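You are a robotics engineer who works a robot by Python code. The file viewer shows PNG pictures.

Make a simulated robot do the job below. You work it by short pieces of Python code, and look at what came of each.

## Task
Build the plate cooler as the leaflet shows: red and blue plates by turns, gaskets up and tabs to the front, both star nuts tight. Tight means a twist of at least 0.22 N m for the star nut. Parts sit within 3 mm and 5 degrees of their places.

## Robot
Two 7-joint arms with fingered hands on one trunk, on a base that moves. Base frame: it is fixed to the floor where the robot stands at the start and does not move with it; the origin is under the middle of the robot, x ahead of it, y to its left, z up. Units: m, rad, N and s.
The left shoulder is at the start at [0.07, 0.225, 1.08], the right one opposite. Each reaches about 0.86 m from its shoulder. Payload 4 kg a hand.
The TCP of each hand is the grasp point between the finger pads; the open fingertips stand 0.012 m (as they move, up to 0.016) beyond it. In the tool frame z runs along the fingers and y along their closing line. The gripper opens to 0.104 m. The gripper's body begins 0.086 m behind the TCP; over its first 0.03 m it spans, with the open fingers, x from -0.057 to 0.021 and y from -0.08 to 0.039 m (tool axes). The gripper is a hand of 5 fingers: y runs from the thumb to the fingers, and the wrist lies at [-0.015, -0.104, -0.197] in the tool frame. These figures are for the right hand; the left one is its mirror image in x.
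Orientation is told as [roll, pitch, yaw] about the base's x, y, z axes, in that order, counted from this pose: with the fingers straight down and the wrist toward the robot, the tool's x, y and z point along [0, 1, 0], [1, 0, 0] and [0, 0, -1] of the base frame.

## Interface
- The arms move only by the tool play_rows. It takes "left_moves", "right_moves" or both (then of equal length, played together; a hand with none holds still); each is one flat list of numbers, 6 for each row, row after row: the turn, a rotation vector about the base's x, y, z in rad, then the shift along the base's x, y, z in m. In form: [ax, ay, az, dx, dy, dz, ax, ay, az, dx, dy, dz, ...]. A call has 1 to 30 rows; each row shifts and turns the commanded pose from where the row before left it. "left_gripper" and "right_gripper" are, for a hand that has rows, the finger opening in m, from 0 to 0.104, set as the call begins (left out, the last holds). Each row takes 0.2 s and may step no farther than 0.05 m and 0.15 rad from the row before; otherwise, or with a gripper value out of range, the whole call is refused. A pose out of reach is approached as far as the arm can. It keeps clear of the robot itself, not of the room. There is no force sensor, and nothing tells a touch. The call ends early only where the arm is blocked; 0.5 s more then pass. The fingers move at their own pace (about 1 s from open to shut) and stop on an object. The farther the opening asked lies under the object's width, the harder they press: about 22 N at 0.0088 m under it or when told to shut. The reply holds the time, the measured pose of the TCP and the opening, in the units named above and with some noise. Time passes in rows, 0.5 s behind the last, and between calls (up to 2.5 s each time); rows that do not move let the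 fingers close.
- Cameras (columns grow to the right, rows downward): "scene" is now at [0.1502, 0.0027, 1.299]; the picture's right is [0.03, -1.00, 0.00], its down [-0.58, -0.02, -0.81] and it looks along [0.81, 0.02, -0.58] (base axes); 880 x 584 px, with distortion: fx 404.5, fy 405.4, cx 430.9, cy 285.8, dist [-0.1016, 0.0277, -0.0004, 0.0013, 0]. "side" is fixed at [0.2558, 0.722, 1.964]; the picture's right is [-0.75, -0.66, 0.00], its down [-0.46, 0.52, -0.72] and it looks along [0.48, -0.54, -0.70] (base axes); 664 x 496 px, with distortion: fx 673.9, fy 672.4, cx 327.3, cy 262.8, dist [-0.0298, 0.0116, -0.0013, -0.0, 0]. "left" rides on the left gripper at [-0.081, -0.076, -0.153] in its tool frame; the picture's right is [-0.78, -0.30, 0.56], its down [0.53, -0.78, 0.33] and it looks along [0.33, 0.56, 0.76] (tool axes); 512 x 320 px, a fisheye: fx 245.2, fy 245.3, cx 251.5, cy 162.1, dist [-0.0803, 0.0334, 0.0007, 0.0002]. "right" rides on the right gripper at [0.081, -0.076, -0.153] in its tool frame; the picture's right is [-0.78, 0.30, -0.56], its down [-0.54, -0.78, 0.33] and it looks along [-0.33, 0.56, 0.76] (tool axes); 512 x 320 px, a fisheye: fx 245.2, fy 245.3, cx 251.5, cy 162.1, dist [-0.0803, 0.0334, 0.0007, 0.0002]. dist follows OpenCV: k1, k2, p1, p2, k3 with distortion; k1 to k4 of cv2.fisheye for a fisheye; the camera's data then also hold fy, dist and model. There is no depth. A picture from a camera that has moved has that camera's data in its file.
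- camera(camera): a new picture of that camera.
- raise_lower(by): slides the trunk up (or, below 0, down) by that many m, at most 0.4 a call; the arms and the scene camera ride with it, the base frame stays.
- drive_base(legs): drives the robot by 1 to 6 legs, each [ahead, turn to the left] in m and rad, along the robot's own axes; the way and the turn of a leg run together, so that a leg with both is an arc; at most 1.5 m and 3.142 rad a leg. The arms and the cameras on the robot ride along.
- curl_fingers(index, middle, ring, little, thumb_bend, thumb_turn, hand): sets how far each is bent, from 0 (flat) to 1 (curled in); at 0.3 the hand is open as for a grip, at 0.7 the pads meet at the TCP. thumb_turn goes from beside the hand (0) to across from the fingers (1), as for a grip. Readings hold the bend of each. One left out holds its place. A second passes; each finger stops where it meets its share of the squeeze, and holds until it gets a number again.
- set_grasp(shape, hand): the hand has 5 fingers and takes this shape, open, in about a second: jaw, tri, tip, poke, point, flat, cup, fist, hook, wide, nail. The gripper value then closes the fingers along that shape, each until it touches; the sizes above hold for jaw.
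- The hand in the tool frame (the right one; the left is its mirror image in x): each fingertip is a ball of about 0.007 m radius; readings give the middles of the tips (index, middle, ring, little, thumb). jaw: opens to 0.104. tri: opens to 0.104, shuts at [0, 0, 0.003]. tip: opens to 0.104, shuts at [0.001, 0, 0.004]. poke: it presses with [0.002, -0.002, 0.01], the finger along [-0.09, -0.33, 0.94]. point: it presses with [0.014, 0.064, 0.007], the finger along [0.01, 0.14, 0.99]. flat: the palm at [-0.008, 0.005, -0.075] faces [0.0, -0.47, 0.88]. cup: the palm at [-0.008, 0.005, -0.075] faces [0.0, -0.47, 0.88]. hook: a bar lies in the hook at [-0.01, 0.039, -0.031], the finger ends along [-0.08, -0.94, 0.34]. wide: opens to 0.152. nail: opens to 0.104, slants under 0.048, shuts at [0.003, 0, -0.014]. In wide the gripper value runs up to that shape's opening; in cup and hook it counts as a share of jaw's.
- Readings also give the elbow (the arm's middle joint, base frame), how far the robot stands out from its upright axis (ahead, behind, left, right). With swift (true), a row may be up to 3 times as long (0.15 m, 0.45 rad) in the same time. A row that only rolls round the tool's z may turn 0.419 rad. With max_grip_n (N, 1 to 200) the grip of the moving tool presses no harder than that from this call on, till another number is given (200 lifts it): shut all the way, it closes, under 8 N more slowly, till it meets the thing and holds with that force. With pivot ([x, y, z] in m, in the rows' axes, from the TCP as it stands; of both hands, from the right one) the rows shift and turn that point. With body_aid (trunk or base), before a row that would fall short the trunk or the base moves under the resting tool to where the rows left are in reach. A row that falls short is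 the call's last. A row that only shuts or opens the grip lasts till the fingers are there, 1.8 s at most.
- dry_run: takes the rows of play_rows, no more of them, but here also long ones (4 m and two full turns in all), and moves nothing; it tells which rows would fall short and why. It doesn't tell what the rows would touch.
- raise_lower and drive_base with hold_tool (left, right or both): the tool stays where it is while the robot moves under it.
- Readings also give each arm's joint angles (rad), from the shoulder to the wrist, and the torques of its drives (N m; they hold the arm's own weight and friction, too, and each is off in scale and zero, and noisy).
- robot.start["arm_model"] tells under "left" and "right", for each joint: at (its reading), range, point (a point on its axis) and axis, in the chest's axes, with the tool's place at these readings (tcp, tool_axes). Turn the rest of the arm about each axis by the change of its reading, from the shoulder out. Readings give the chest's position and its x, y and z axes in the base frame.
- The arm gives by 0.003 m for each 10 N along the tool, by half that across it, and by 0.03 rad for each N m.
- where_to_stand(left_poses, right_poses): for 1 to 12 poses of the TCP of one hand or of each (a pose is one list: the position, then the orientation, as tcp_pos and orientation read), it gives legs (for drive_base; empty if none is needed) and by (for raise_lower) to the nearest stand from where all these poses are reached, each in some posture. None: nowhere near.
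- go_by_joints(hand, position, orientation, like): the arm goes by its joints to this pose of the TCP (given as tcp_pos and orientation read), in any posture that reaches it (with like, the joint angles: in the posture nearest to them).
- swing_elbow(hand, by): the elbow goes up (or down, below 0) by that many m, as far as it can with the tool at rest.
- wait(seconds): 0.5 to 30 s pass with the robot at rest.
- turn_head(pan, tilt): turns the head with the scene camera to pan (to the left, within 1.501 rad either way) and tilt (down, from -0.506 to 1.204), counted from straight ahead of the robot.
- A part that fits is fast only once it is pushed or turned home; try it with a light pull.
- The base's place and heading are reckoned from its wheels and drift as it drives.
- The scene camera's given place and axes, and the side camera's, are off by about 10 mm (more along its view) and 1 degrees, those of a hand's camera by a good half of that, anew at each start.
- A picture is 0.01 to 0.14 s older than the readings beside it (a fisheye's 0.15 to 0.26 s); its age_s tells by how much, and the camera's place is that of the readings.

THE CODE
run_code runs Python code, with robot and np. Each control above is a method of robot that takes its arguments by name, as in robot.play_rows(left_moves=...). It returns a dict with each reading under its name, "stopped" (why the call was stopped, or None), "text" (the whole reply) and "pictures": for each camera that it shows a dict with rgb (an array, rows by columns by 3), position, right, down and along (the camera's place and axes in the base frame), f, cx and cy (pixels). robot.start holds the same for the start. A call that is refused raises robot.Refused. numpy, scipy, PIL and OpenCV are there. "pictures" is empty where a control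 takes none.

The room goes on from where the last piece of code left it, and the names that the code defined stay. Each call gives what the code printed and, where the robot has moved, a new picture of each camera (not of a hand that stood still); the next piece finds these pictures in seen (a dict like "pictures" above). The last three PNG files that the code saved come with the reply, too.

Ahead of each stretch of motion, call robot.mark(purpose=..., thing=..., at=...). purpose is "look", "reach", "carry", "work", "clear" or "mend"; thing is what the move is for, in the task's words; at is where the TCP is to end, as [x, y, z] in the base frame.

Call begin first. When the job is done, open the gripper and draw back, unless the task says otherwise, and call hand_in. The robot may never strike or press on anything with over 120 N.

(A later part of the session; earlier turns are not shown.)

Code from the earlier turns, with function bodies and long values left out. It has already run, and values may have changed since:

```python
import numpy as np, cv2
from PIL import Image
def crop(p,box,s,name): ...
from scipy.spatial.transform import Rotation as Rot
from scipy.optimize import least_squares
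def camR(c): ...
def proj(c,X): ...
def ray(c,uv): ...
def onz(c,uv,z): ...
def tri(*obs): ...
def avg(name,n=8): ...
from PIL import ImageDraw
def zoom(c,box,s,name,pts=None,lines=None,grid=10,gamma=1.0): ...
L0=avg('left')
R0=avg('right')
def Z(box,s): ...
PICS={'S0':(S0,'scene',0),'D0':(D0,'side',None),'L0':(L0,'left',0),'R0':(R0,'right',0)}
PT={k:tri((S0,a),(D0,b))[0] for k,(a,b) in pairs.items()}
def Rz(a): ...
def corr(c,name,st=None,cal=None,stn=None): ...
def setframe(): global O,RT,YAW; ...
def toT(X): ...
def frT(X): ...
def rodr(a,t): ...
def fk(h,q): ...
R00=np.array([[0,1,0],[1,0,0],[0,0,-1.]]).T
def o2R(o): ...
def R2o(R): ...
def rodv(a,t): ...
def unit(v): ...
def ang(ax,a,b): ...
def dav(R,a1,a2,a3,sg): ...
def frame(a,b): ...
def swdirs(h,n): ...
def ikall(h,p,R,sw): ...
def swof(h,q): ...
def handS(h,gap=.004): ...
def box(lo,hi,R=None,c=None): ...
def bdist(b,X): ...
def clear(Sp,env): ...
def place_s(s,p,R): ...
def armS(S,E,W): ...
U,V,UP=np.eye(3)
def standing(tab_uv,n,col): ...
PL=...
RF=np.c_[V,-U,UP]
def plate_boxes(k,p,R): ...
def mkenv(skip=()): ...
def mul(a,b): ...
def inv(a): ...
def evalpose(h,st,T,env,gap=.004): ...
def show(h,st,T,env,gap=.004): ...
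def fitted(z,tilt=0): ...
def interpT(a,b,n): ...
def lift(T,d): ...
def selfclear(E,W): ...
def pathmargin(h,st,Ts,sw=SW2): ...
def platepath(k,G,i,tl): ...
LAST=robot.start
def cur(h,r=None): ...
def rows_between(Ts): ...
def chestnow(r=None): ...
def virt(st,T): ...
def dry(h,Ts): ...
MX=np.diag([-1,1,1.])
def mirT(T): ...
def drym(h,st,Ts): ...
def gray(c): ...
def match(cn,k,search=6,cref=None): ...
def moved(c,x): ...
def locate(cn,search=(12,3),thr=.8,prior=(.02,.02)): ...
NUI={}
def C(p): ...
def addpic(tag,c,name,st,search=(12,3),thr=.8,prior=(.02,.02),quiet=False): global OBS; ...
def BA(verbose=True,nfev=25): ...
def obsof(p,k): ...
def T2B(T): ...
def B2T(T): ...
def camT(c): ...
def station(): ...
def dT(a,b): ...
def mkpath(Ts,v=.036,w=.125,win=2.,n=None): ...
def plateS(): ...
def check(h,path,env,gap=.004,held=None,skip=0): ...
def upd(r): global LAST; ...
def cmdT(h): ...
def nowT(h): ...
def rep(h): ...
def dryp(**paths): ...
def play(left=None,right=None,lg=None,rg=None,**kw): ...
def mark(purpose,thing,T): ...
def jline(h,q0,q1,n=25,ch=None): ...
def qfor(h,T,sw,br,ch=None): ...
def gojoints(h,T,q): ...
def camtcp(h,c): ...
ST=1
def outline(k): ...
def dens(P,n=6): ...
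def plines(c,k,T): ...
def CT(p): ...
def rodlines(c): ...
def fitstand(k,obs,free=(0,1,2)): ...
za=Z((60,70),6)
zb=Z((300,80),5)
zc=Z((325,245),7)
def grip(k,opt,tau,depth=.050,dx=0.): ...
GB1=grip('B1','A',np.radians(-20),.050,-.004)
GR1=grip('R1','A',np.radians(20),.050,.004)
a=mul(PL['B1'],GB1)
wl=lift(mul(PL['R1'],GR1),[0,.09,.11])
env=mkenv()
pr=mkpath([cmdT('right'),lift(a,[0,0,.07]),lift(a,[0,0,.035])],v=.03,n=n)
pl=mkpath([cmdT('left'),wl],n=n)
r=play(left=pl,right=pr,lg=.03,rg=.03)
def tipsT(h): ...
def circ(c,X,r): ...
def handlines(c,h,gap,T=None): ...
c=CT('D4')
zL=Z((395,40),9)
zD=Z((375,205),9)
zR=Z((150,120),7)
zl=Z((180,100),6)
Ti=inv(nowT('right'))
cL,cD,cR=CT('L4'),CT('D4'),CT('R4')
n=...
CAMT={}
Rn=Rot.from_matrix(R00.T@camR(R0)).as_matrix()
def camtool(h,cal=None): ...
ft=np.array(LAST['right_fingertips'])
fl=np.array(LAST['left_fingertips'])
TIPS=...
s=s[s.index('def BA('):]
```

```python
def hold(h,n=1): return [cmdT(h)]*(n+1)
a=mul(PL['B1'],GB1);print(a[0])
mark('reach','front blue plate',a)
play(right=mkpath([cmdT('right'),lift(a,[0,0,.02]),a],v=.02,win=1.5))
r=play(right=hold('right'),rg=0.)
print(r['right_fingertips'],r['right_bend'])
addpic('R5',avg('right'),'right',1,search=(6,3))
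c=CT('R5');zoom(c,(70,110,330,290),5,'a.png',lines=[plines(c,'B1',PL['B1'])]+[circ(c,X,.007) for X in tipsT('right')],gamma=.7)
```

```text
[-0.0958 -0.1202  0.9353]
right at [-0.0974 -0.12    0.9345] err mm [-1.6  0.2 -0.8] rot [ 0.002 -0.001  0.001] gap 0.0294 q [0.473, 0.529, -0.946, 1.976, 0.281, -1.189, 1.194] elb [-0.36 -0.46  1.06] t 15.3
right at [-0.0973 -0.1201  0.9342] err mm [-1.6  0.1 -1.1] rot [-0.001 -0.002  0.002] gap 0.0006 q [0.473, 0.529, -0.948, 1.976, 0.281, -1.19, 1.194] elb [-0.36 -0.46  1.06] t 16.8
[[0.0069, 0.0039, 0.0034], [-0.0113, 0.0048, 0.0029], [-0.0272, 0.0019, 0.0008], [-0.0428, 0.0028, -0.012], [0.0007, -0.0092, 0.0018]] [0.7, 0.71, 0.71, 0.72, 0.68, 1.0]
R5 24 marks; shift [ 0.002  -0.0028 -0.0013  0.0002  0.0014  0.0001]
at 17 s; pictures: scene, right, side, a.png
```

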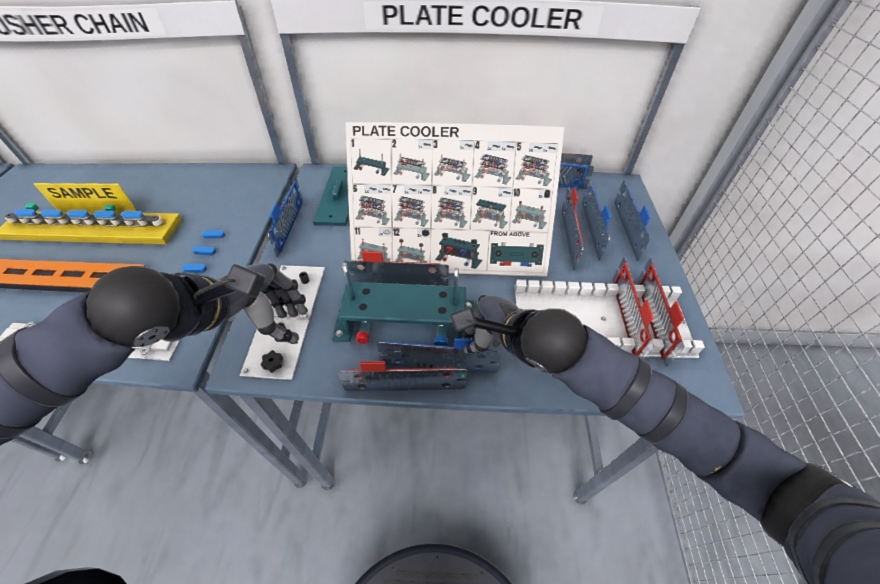

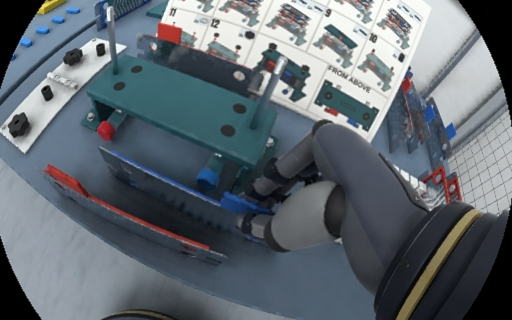

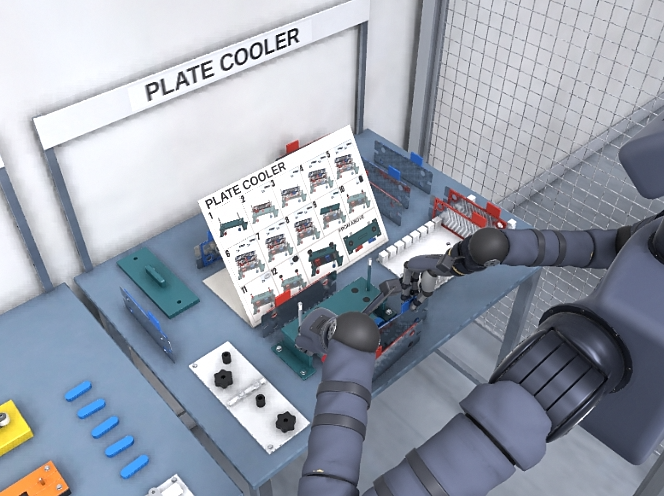

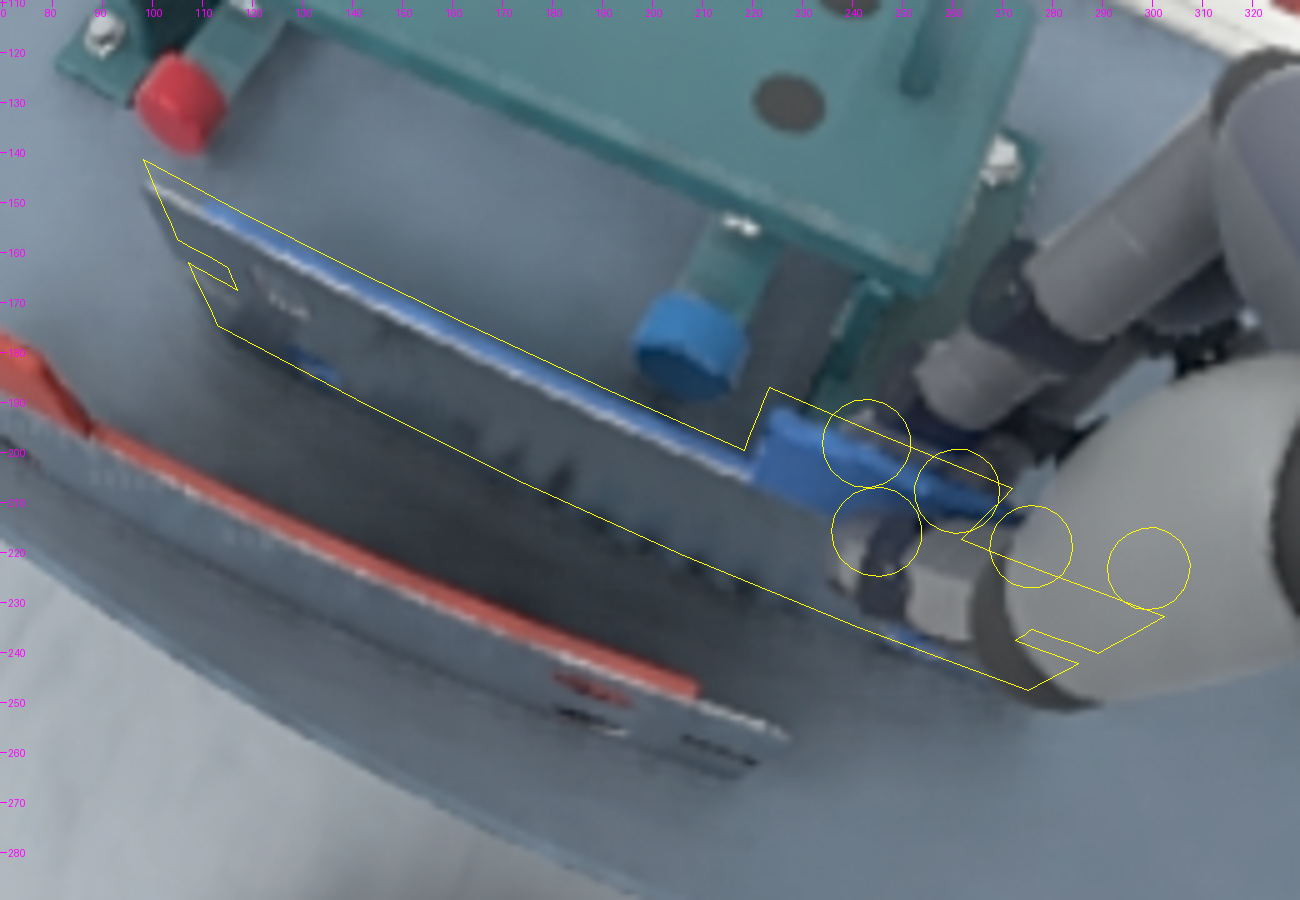

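```python
def grip(k,opt,tau,depth=.050,dx=0.):
    s=(.045 if k[0]=='R' else -.045)+dx
    z=np.array([-np.sin(tau),-np.cos(tau),0]);y=np.array([0,0,-1. if opt=='B' else 1.]);R=np.c_[np.cross(y,z),y,z]
    return np.array([s,depth,0])-z*.003+y*.002,R
PL['R1']=(PL['R1'][0]+[-.001,0,0],PL['R1'][1])
GR1=grip('R1','A',np.radians(20),.049,.003)
a=cmdT('right');b=mul(PL['R1'],GR1)
pr=mkpath([a,lift(a,[0,0,.025]),lift(a,[-.005,-.13,.05])],v=[.015,.03],n=9)
pl=mkpath([cmdT('left'),lift(b,[0,.02,.07]),lift(b,[0,0,.03])],v=.02,n=9)
env=mkenv(['B1']);print(len(pr),len(pl),check('right',pr,env,.004,GB1,1),check('left',pl,env,.03),dryp(left=pl,right=pr))
mark('reach','first red plate',pl[-1])
r=play(left=pl,right=pr);print(r['right_fingertips'])
addpic('R6',avg('right'),'right',1,search=(6,3));addpic('L6',avg('left'),'left',1,search=(6,3));addpic('S6',avg('scene'),'scene',1,search=(6,3))
TB=mul(nowT('right'),inv(GB1))
c=CT('R6');zoom(c,(70,110,330,290),5,'a.png',lines=[plines(c,'B1',TB)],gamma=.7)
c=CT('L6');zoom(c,(180,110,460,290),5,'b.png',lines=[plines(c,'B1',TB),plines(c,'R1',PL['R1'])]+[circ(c,X,.007) for X in tipsT('left')],gamma=.7)
c=CT('S6');zoom(c,(320,290,620,410),5,'c.png',lines=[plines(c,'B1',TB),plines(c,'R1',PL['R1'])],gamma=.7)
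```

```text
10 10 ((np.float64(0.03), 'R1', 2), (np.float64(0.0062), 'table', 2)) ((np.float64(0.0182), 'R1t', 9), (9, None, 0)) every row is in reach
left at [-0.1479  0.0357  0.9649] err mm [0.2 0.  1.1] rot [0.004 0.001 0.002] gap 0.0299 q [0.258, 0.737, -0.728, 2.251, 0.318, -1.25, 1.19] elb [-0.44  0.35  1.08] t 19.1
right at [-0.0999 -0.2507  0.9839] err mm [ 0.9 -0.5 -1.4] rot [ 0.002 -0.001  0.003] gap 0.0 q [0.433, 0.932, -0.757, 2.136, 0.616, -1.056, 1.087] elb [-0.41 -0.56  1.14] t 19.1
[[0.0061, 0.005, 0.006], [-0.0104, 0.0042, 0.0026], [-0.0278, 0.0002, -0.0004], [-0.0423, 0.0004, -0.0119], [0.0007, -0.0093, 0.0016]]
R6 23 marks; shift [-0.0003 -0.0028 -0.     -0.0012 -0.0001 -0.002 ]
L6 17 marks; shift [-0.0006 -0.0029 -0.0004 -0.0005  0.0006 -0.0002]
S6 51 marks; shift [-0.0006 -0.0009  0.0001 -0.      0.0001 -0.0007]
at 19 s; pictures: scene, right, left, side, a.png, b.png, c.png
```

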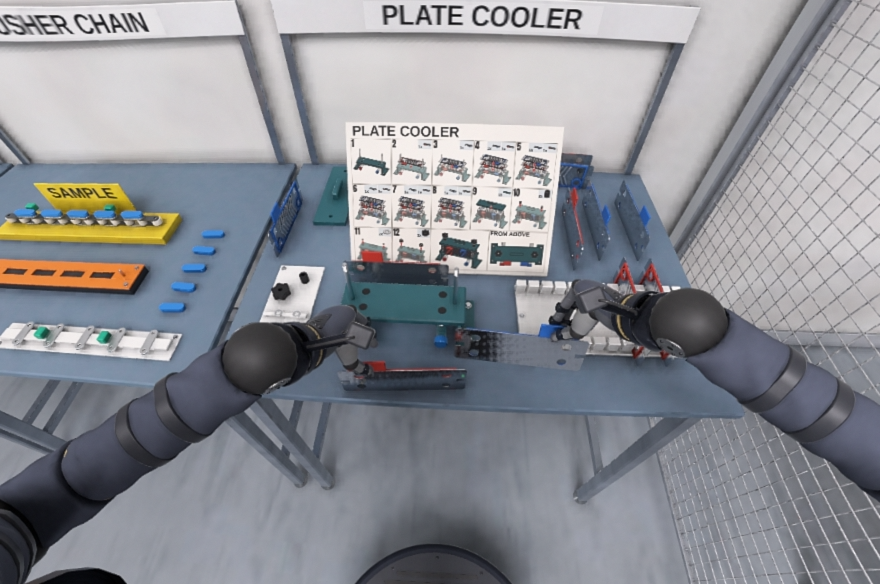

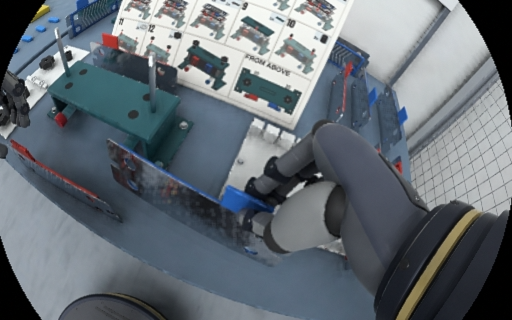

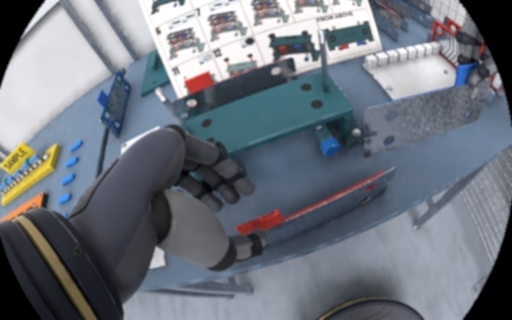

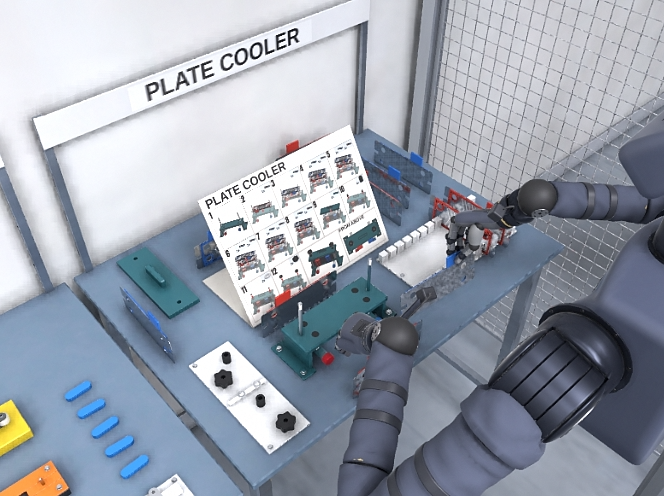

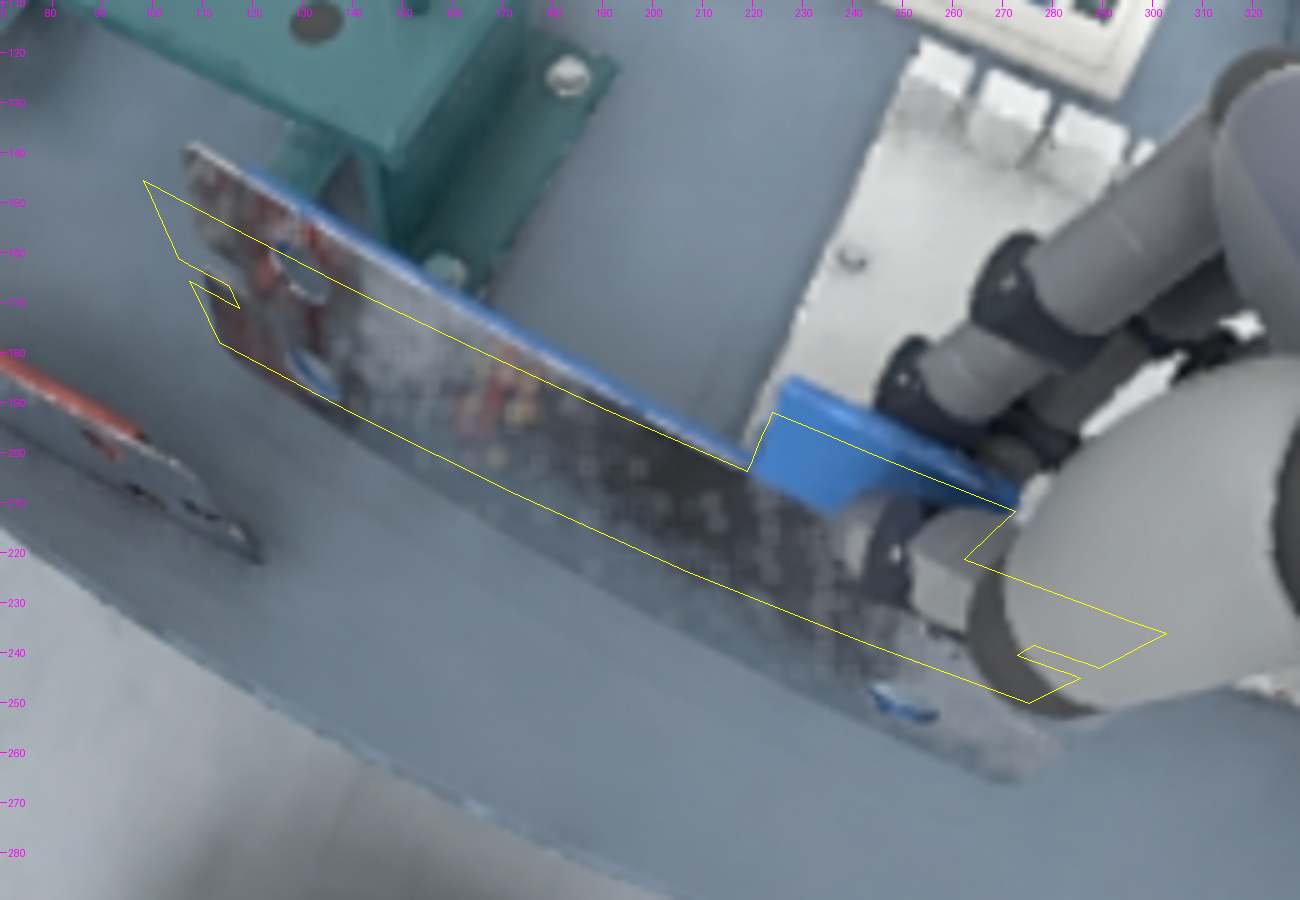

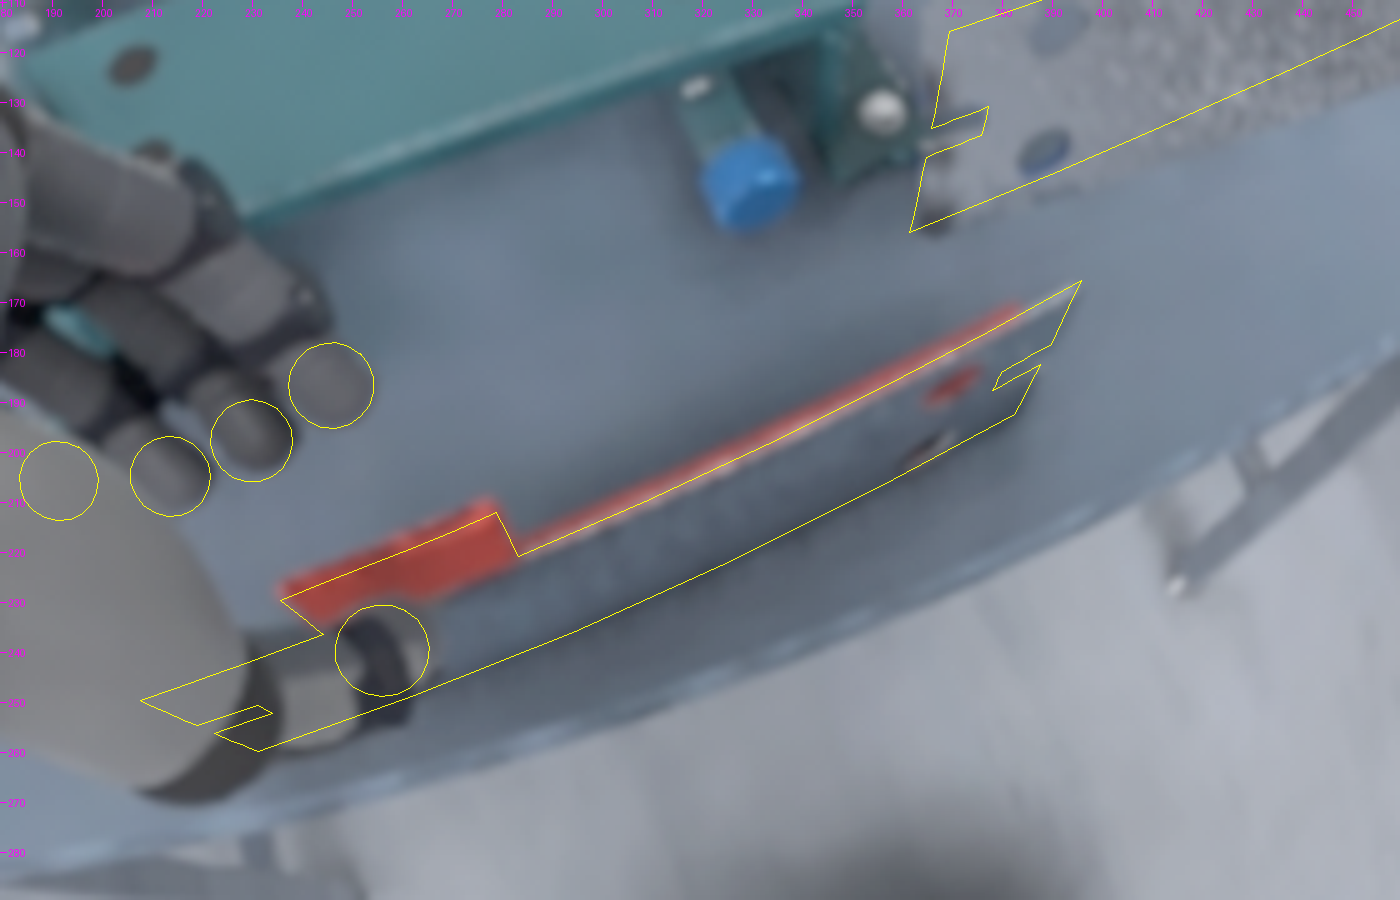

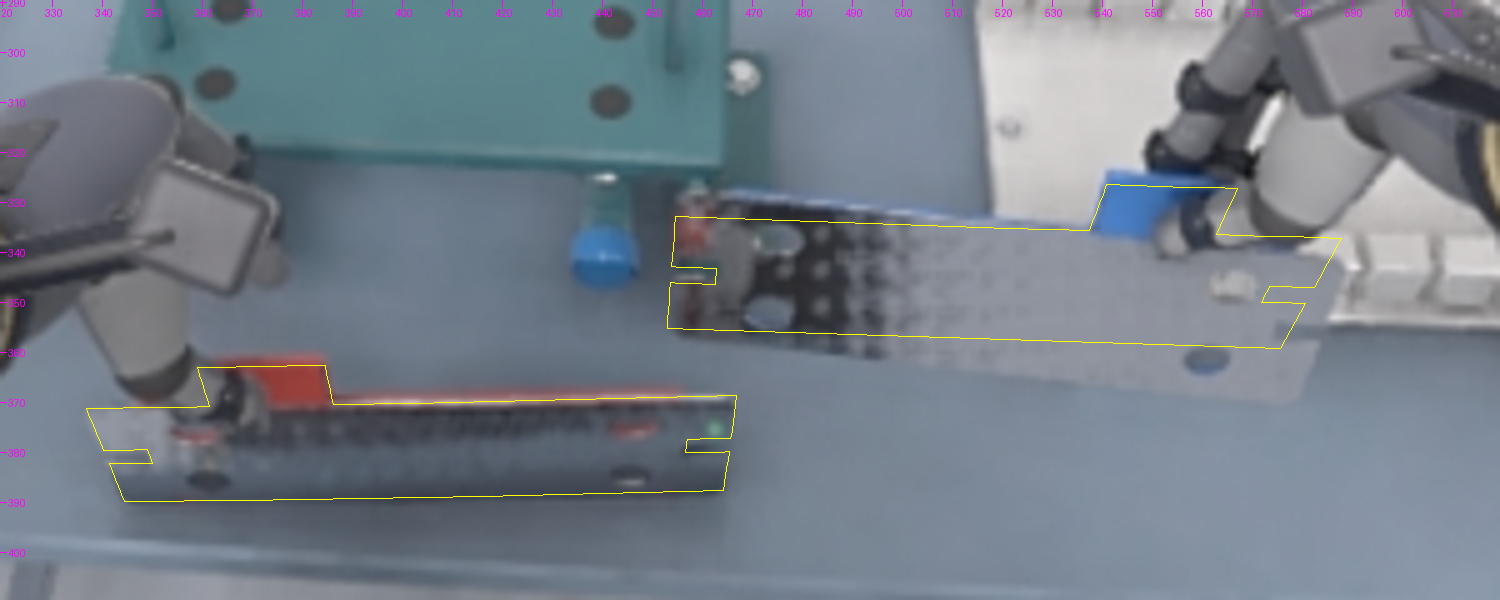

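```python
HX,HY=.0722,.018
def pert(T,x): return T[0]+x[3:],Rot.from_rotvec(x[:3]).as_matrix()@T[1]
def fitpose(T0,obs,prior=(.5,.03)):
    cs={p:CT(p) for p in{o[0] for o in obs}}
    def f(x):
        p,R=pert(T0,x);return np.r_[np.concatenate([proj(cs[o[0]],p+R@np.array(o[1]))[0]-o[2] for o in obs]),x[:3]/prior[0],x[3:]/prior[1]]
    s=least_squares(f,np.zeros(6),x_scale=.01,loss='soft_l1');print(s.fun[:-6].reshape(-1,2).round(1).tolist());return pert(T0,s.x)
za=Z((70,110),5);zc=Z((320,290),5);zb=Z((180,110),5)
TBm=fitpose(TB,[('R6',(HX,HY,0),za(300,271)),('R6',(HX,-HY,0),za(316,374)),('R6',(-HX,-HY,0),za(905,701)),('R6',(-.025,.061,0),za(784,380)),
('S6',(HX,HY,0),zc(778,239)),('S6',(HX,-HY,0),zc(770,316)),('S6',(-HX,HY,0),zc(1233,286)),('S6',(-HX,-HY,0),zc(1206,360)),('S6',(-.025,.061,0),zc(1107,173)),('L6',(HX,-HY,0),zb(1044,153))])
print(TBm[0],Rot.from_matrix(TBm[1]@TB[1].T).as_rotvec()*57.3)
Gm=mul(inv(TBm),nowT('right'));print(Gm[0],GB1[0],np.array(LAST['right_fingertips'])@Gm[1].T+Gm[0])
def rectify(c,T,s=5000,ext=(.12,-.05,.075),z=0,gamma=.8):
    xs=np.arange(ext[0],-ext[0],-1/s);ys=np.arange(ext[2],ext[1],-1/s);X,Y=np.meshgrid(xs,ys)
    q=proj(c,np.c_[X.ravel(),Y.ravel(),np.full(X.size,z)]@T[1].T+T[0]).astype(np.float32)
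    a=cv2.remap(c['rgb'],q[:,0].reshape(X.shape),q[:,1].reshape(X.shape),cv2.INTER_CUBIC)
    im=Image.fromarray((255*(a/255.)**gamma).astype(np.uint8));im.info['f']=lambda P:[((ext[0]-p[0])*s,(ext[2]-p[1])*s) for p in P];return im
def stack(ims,name,vert=True):
    W=max(i.width for i in ims) if vert else sum(i.width for i in ims);H=sum(i.height for i in ims) if vert else max(i.height for i in ims)
    o=Image.new('RGB',(W,H));k=0
    for i in ims: o.paste(i,(0,k) if vert else(k,0));k+=i.height if vert else i.width
    o.save(name)
def ticks(im):
    d=ImageDraw.Draw(im);f=im.info['f']
    for x in np.arange(-110,111,10): p=f([(x/1e3,-.045),(x/1e3,-.047)]);d.line(p,fill=(255,0,255));d.text(p[1],str(x),fill=(255,0,255))
    for y in np.arange(-40,71,10): p=f([(.118,y/1e3),(.116,y/1e3)]);d.line(p,fill=(255,0,255));d.text(p[1],str(y),fill=(255,0,255))
    return im
stack([ticks(rectify(CT('S6'),TBm)),ticks(rectify(CT('S0'),PL['R1']))],'a.png');stack([ticks(rectify(CT('L6'),TBm)),ticks(rectify(CT('R6'),TBm))],'b.png')
```

```text
[[0.4, 0.6], [-0.4, 1.0], [-0.5, 0.4], [0.1, 0.6], [-0.1, -0.4], [-0.1, -0.8], [-0.4, -0.9], [0.3, -0.7], [-0.4, -0.6], [-0.3, -0.4]]
[-0.1055 -0.2009  0.9318] [-1.0436 11.7326 -5.496 ]
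[-0.0504  0.0519 -0.0008] [-0.0502  0.0533  0.    ] [[-0.0421  0.0494  0.004 ]
 [-0.0587  0.0468  0.0053]
 [-0.0763  0.0428  0.0038]
 [-0.0939  0.0485  0.0045]
 [-0.05    0.0487 -0.0097]]
at 19 s; pictures: a.png, b.png
```

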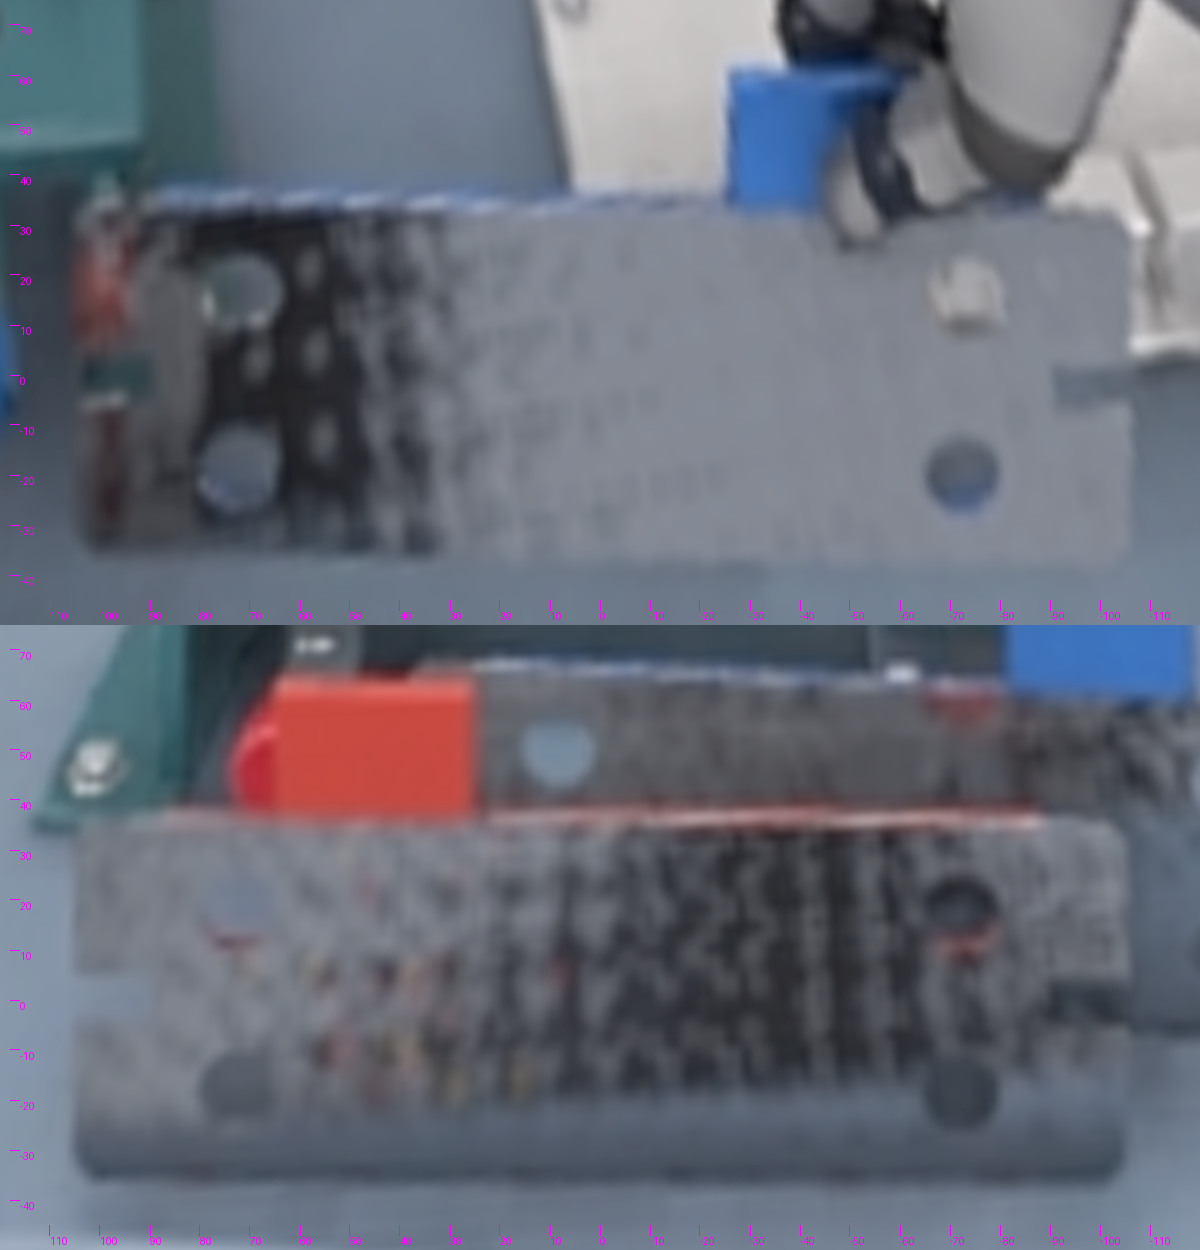

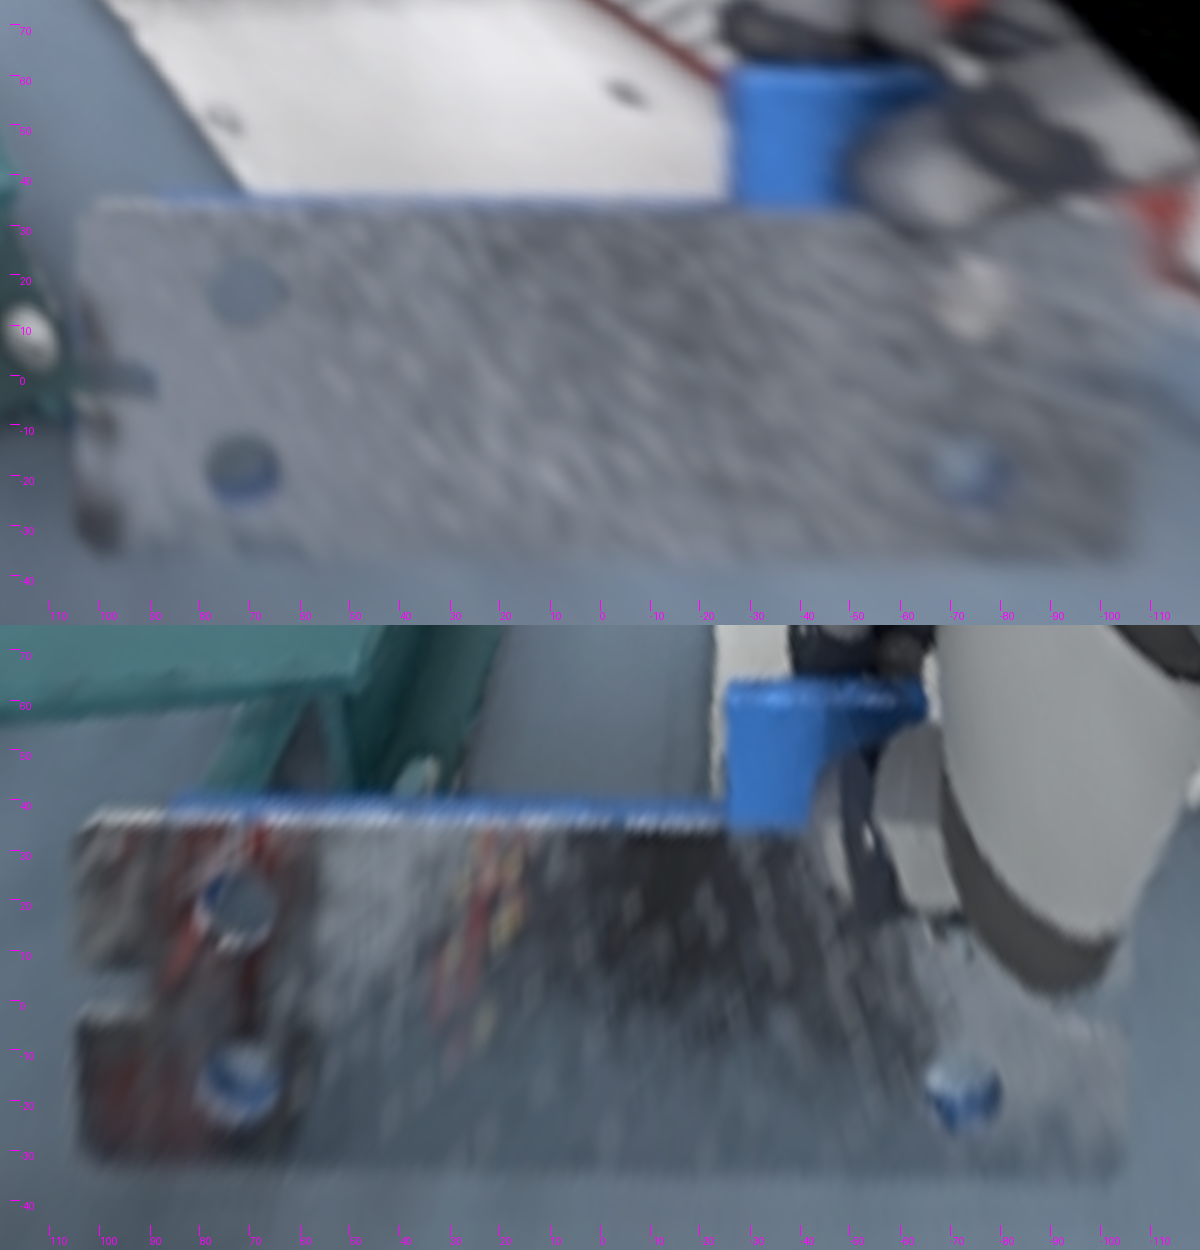

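```python
def outline(k):
    s=.045 if k[0]=='R' else -.045
    o=[(-.105,.035),(s-.02,.035),(s-.02,.0615),(s+.02,.0615),(s+.02,.035),(.105,.035),(.105,.0045),(.09,.0045),(.09,-.0045),(.105,-.0045),(.105,-.035),(-.105,-.035),(-.105,-.0045),(-.09,-.0045),(-.09,.0045),(-.105,.0045),(-.105,.035)]
    return np.array([(x,y,0) for x,y in o])
def sag(G,deg):
    c=np.array([0,-.002,.003]);R=rodr(np.array([1.,0,0]),np.radians(deg));return inv(mul((c-R@c,R),inv(G)))
print(dT(sag(GB1,13),Gm),dT(sag(GB1,-13),Gm))
GB1m=Gm
b=mul(PL['R1'],GR1);mark('reach','first red plate',b)
play(left=mkpath([cmdT('left'),b],v=.02,win=1.5))
r=play(left=hold('left'),lg=0.);print(r['left_fingertips'])
GR1m=sag(GR1,15)
def flat(u,v,z,tilt): return np.array([u,v,z]),rodr(V,np.radians(tilt))@RF
hv=mul(flat(0,0,1.035,10),GR1m);mid=interpT(b,hv,5)
pl=mkpath([b,lift(b,[0,0,.025]),(b[0]+[-.01,0,.085],mid[2][1]),(hv[0]+[-.055,0,0],hv[1]),hv],v=[.015,.035,.035,.03])
a=cmdT('right');wr=mul(flat(-.03,-.28,1.04,10),GB1m);mid=interpT(a,wr,3)
pr=mkpath([a,(a[0]+[-.02,-.05,.045],mid[1][1]),wr],n=len(pl)-1)
env=mkenv(['B1','R1']);print(len(pl),len(pr),check('left',pl,env,.004,GR1m,2),check('right',pr,env,.004,GB1m),dryp(left=pl,right=pr))
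```

```text
(np.float64(0.00178580946152752), 0.1744918677347054) (np.float64(0.0017617614630930332), 0.41857471524083667)
left at [-0.1486  0.0363  0.9343] err mm [-0.5  0.6  0.5] rot [ 0.003  0.002 -0.   ] gap 0.0299 q [0.209, 0.73, -0.744, 2.189, 0.269, -1.164, 1.185] elb [-0.45  0.35  1.08] t 20.1
left at [-0.1483  0.0364  0.9343] err mm [-0.1  0.7  0.5] rot [ 0.003  0.002 -0.   ] gap 0.0 q [0.209, 0.73, -0.744, 2.189, 0.269, -1.166, 1.185] elb [-0.45  0.35  1.08] t 21.8
[[-0.0062, 0.0087, 0.0049], [0.0109, 0.0071, 0.0039], [0.0264, 0.0029, 0.0002], [0.0431, 0.0045, -0.012], [-0.0015, -0.0052, 0.0025]]
20 20 ((np.float64(0.0417), 'table', 19), (np.float64(0.0195), 'rodL', 17)) ((np.float64(0.0809), 'table', 19), (np.float64(0.04), 'nozR', 1)) every row is in reach
at 22 s; pictures: scene, left, side
```

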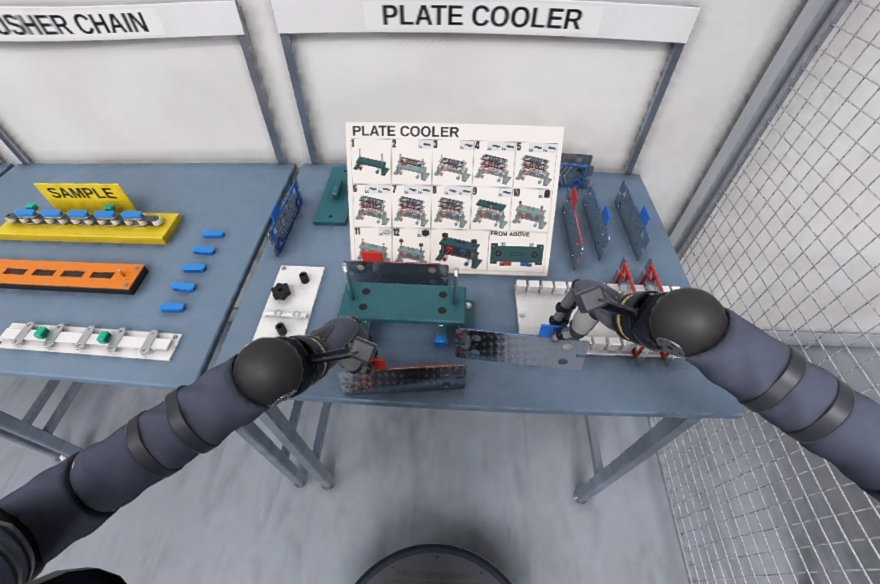

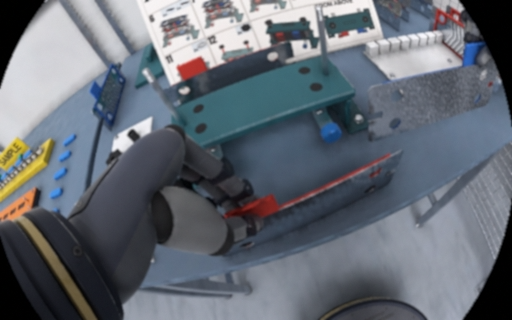

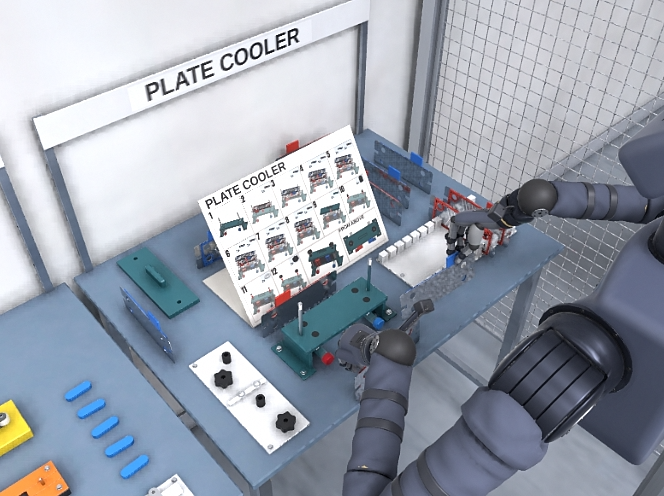

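```python
def mirdev(Gnom,Gmeas,Gother,mirror):
    D=mul(inv(Gnom),Gmeas)
    if mirror: D=(MX@D[0],MX@D[1]@MX)
    return mul(Gother,D)
GB1n=grip('B1','A',np.radians(-20),.050,-.004)
GR1m=mirdev(GB1n,GB1m,GR1,True)
hv=mul(flat(0,0,1.04,12),GR1m);mid=interpT(b,hv,5)
pl=mkpath([b,lift(b,[0,0,.025]),(b[0]+[-.012,0,.09],mid[2][1]),(hv[0]+[-.055,0,0],hv[1]),hv],v=[.015,.035,.035,.03])
a=cmdT('right');wr=mul(flat(-.03,-.28,1.045,12),GB1m);mid=interpT(a,wr,3)
pr=mkpath([a,(a[0]+[-.02,-.05,.045],mid[1][1]),wr],n=len(pl)-1)
print(len(pl),len(pr),check('left',pl,env,.004,GR1m,2),check('right',pr,env,.004,GB1m));d=dryp(left=pl,right=pr);print(d)
assert d.startswith('every')
mark('carry','first red plate',hv)
r=play(left=pl,right=pr);print(r['left_fingertips'],r['right_fingertips'])
NP=[7]
def snap(names=('scene','left','right','side'),search=(8,3)):
    n=NP[0];NP[0]+=1;out={}
    for nm in names:
        tag={'scene':'S','left':'L','right':'R','side':'D'}[nm]+str(n);c=avg(nm,6)
        if nm=='side': PICS[tag]=(c,nm,None)
        else:
            addpic(tag,c,nm,ST,search=search,quiet=True);cc,M,x=locate(C(tag),(3,),prior=(.004,.002));NUI[tag]=x;print(tag,len(M),x)
        out[nm]=tag
    return out
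P=snap();print(P)
TR=mul(nowT('left'),inv(GR1m));TB=mul(nowT('right'),inv(GB1m))
c=CT(P['scene']);zoom(c,(310,190,690,330),4,'a.png',lines=[plines(c,'B1',TB),plines(c,'R1',TR)]+rodlines(c),gamma=.8)
c=CT(P['left']);zoom(c,(150,60,480,300),4,'b.png',lines=[plines(c,'R1',TR)]+rodlines(c),gamma=.8)
c=CT(P['right']);zoom(c,(0,0,330,300),4,'c.png',lines=[plines(c,'B1',TB),plines(c,'R1',TR)]+rodlines(c),gamma=.8)
```

```text
20 20 ((np.float64(0.0614), 'rodL', 19), (np.float64(0.017), 'table', 3)) ((np.float64(0.0931), 'table', 19), (np.float64(0.04), 'nozR', 1))
every row is in reach
left at [-0.0487  0.051   1.049 ] err mm [ 1.2  1.6 -0.8] rot [-0.004  0.005 -0.007] gap 0.0 q [0.154, 0.644, -0.806, 1.648, -2.307, -0.897, 2.733] elb [-0.46  0.33  1.05] t 26.1
right at [-0.0814 -0.3306  1.0544] err mm [-0.5 -0.2 -0.6] rot [ 0.001 -0.    -0.004] gap 0.0 q [-0.216, 0.136, 0.229, 1.698, -0.496, 0.887, 0.756] elb [-0.56 -0.36  1.  ] t 26.1
[[-0.0049, 0.008, 0.0044], [0.0111, 0.0082, 0.006], [0.0263, 0.0003, -0.0009], [0.0427, 0.0026, -0.0114], [0.0002, -0.0051, 0.002]] [[0.0062, 0.0028, 0.0044], [-0.0121, 0.0052, 0.0036], [-0.0274, 0.0012, 0.0014], [-0.0423, 0.0004, -0.0119], [0.0002, -0.0086, 0.0019]]
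S7 53 [-0.0002  0.0002  0.0002  0.0008 -0.     -0.0001]
L7 22 [ 0.0038  0.0033  0.0005 -0.0013  0.0003 -0.0028]
R7 12 [ 0.0024  0.0032  0.0005 -0.0007 -0.0005 -0.0051]
{'scene': 'S7', 'left': 'L7', 'right': 'R7', 'side': 'D7'}
at 26 s; pictures: scene, right, left, side, a.png, b.png, c.png
```

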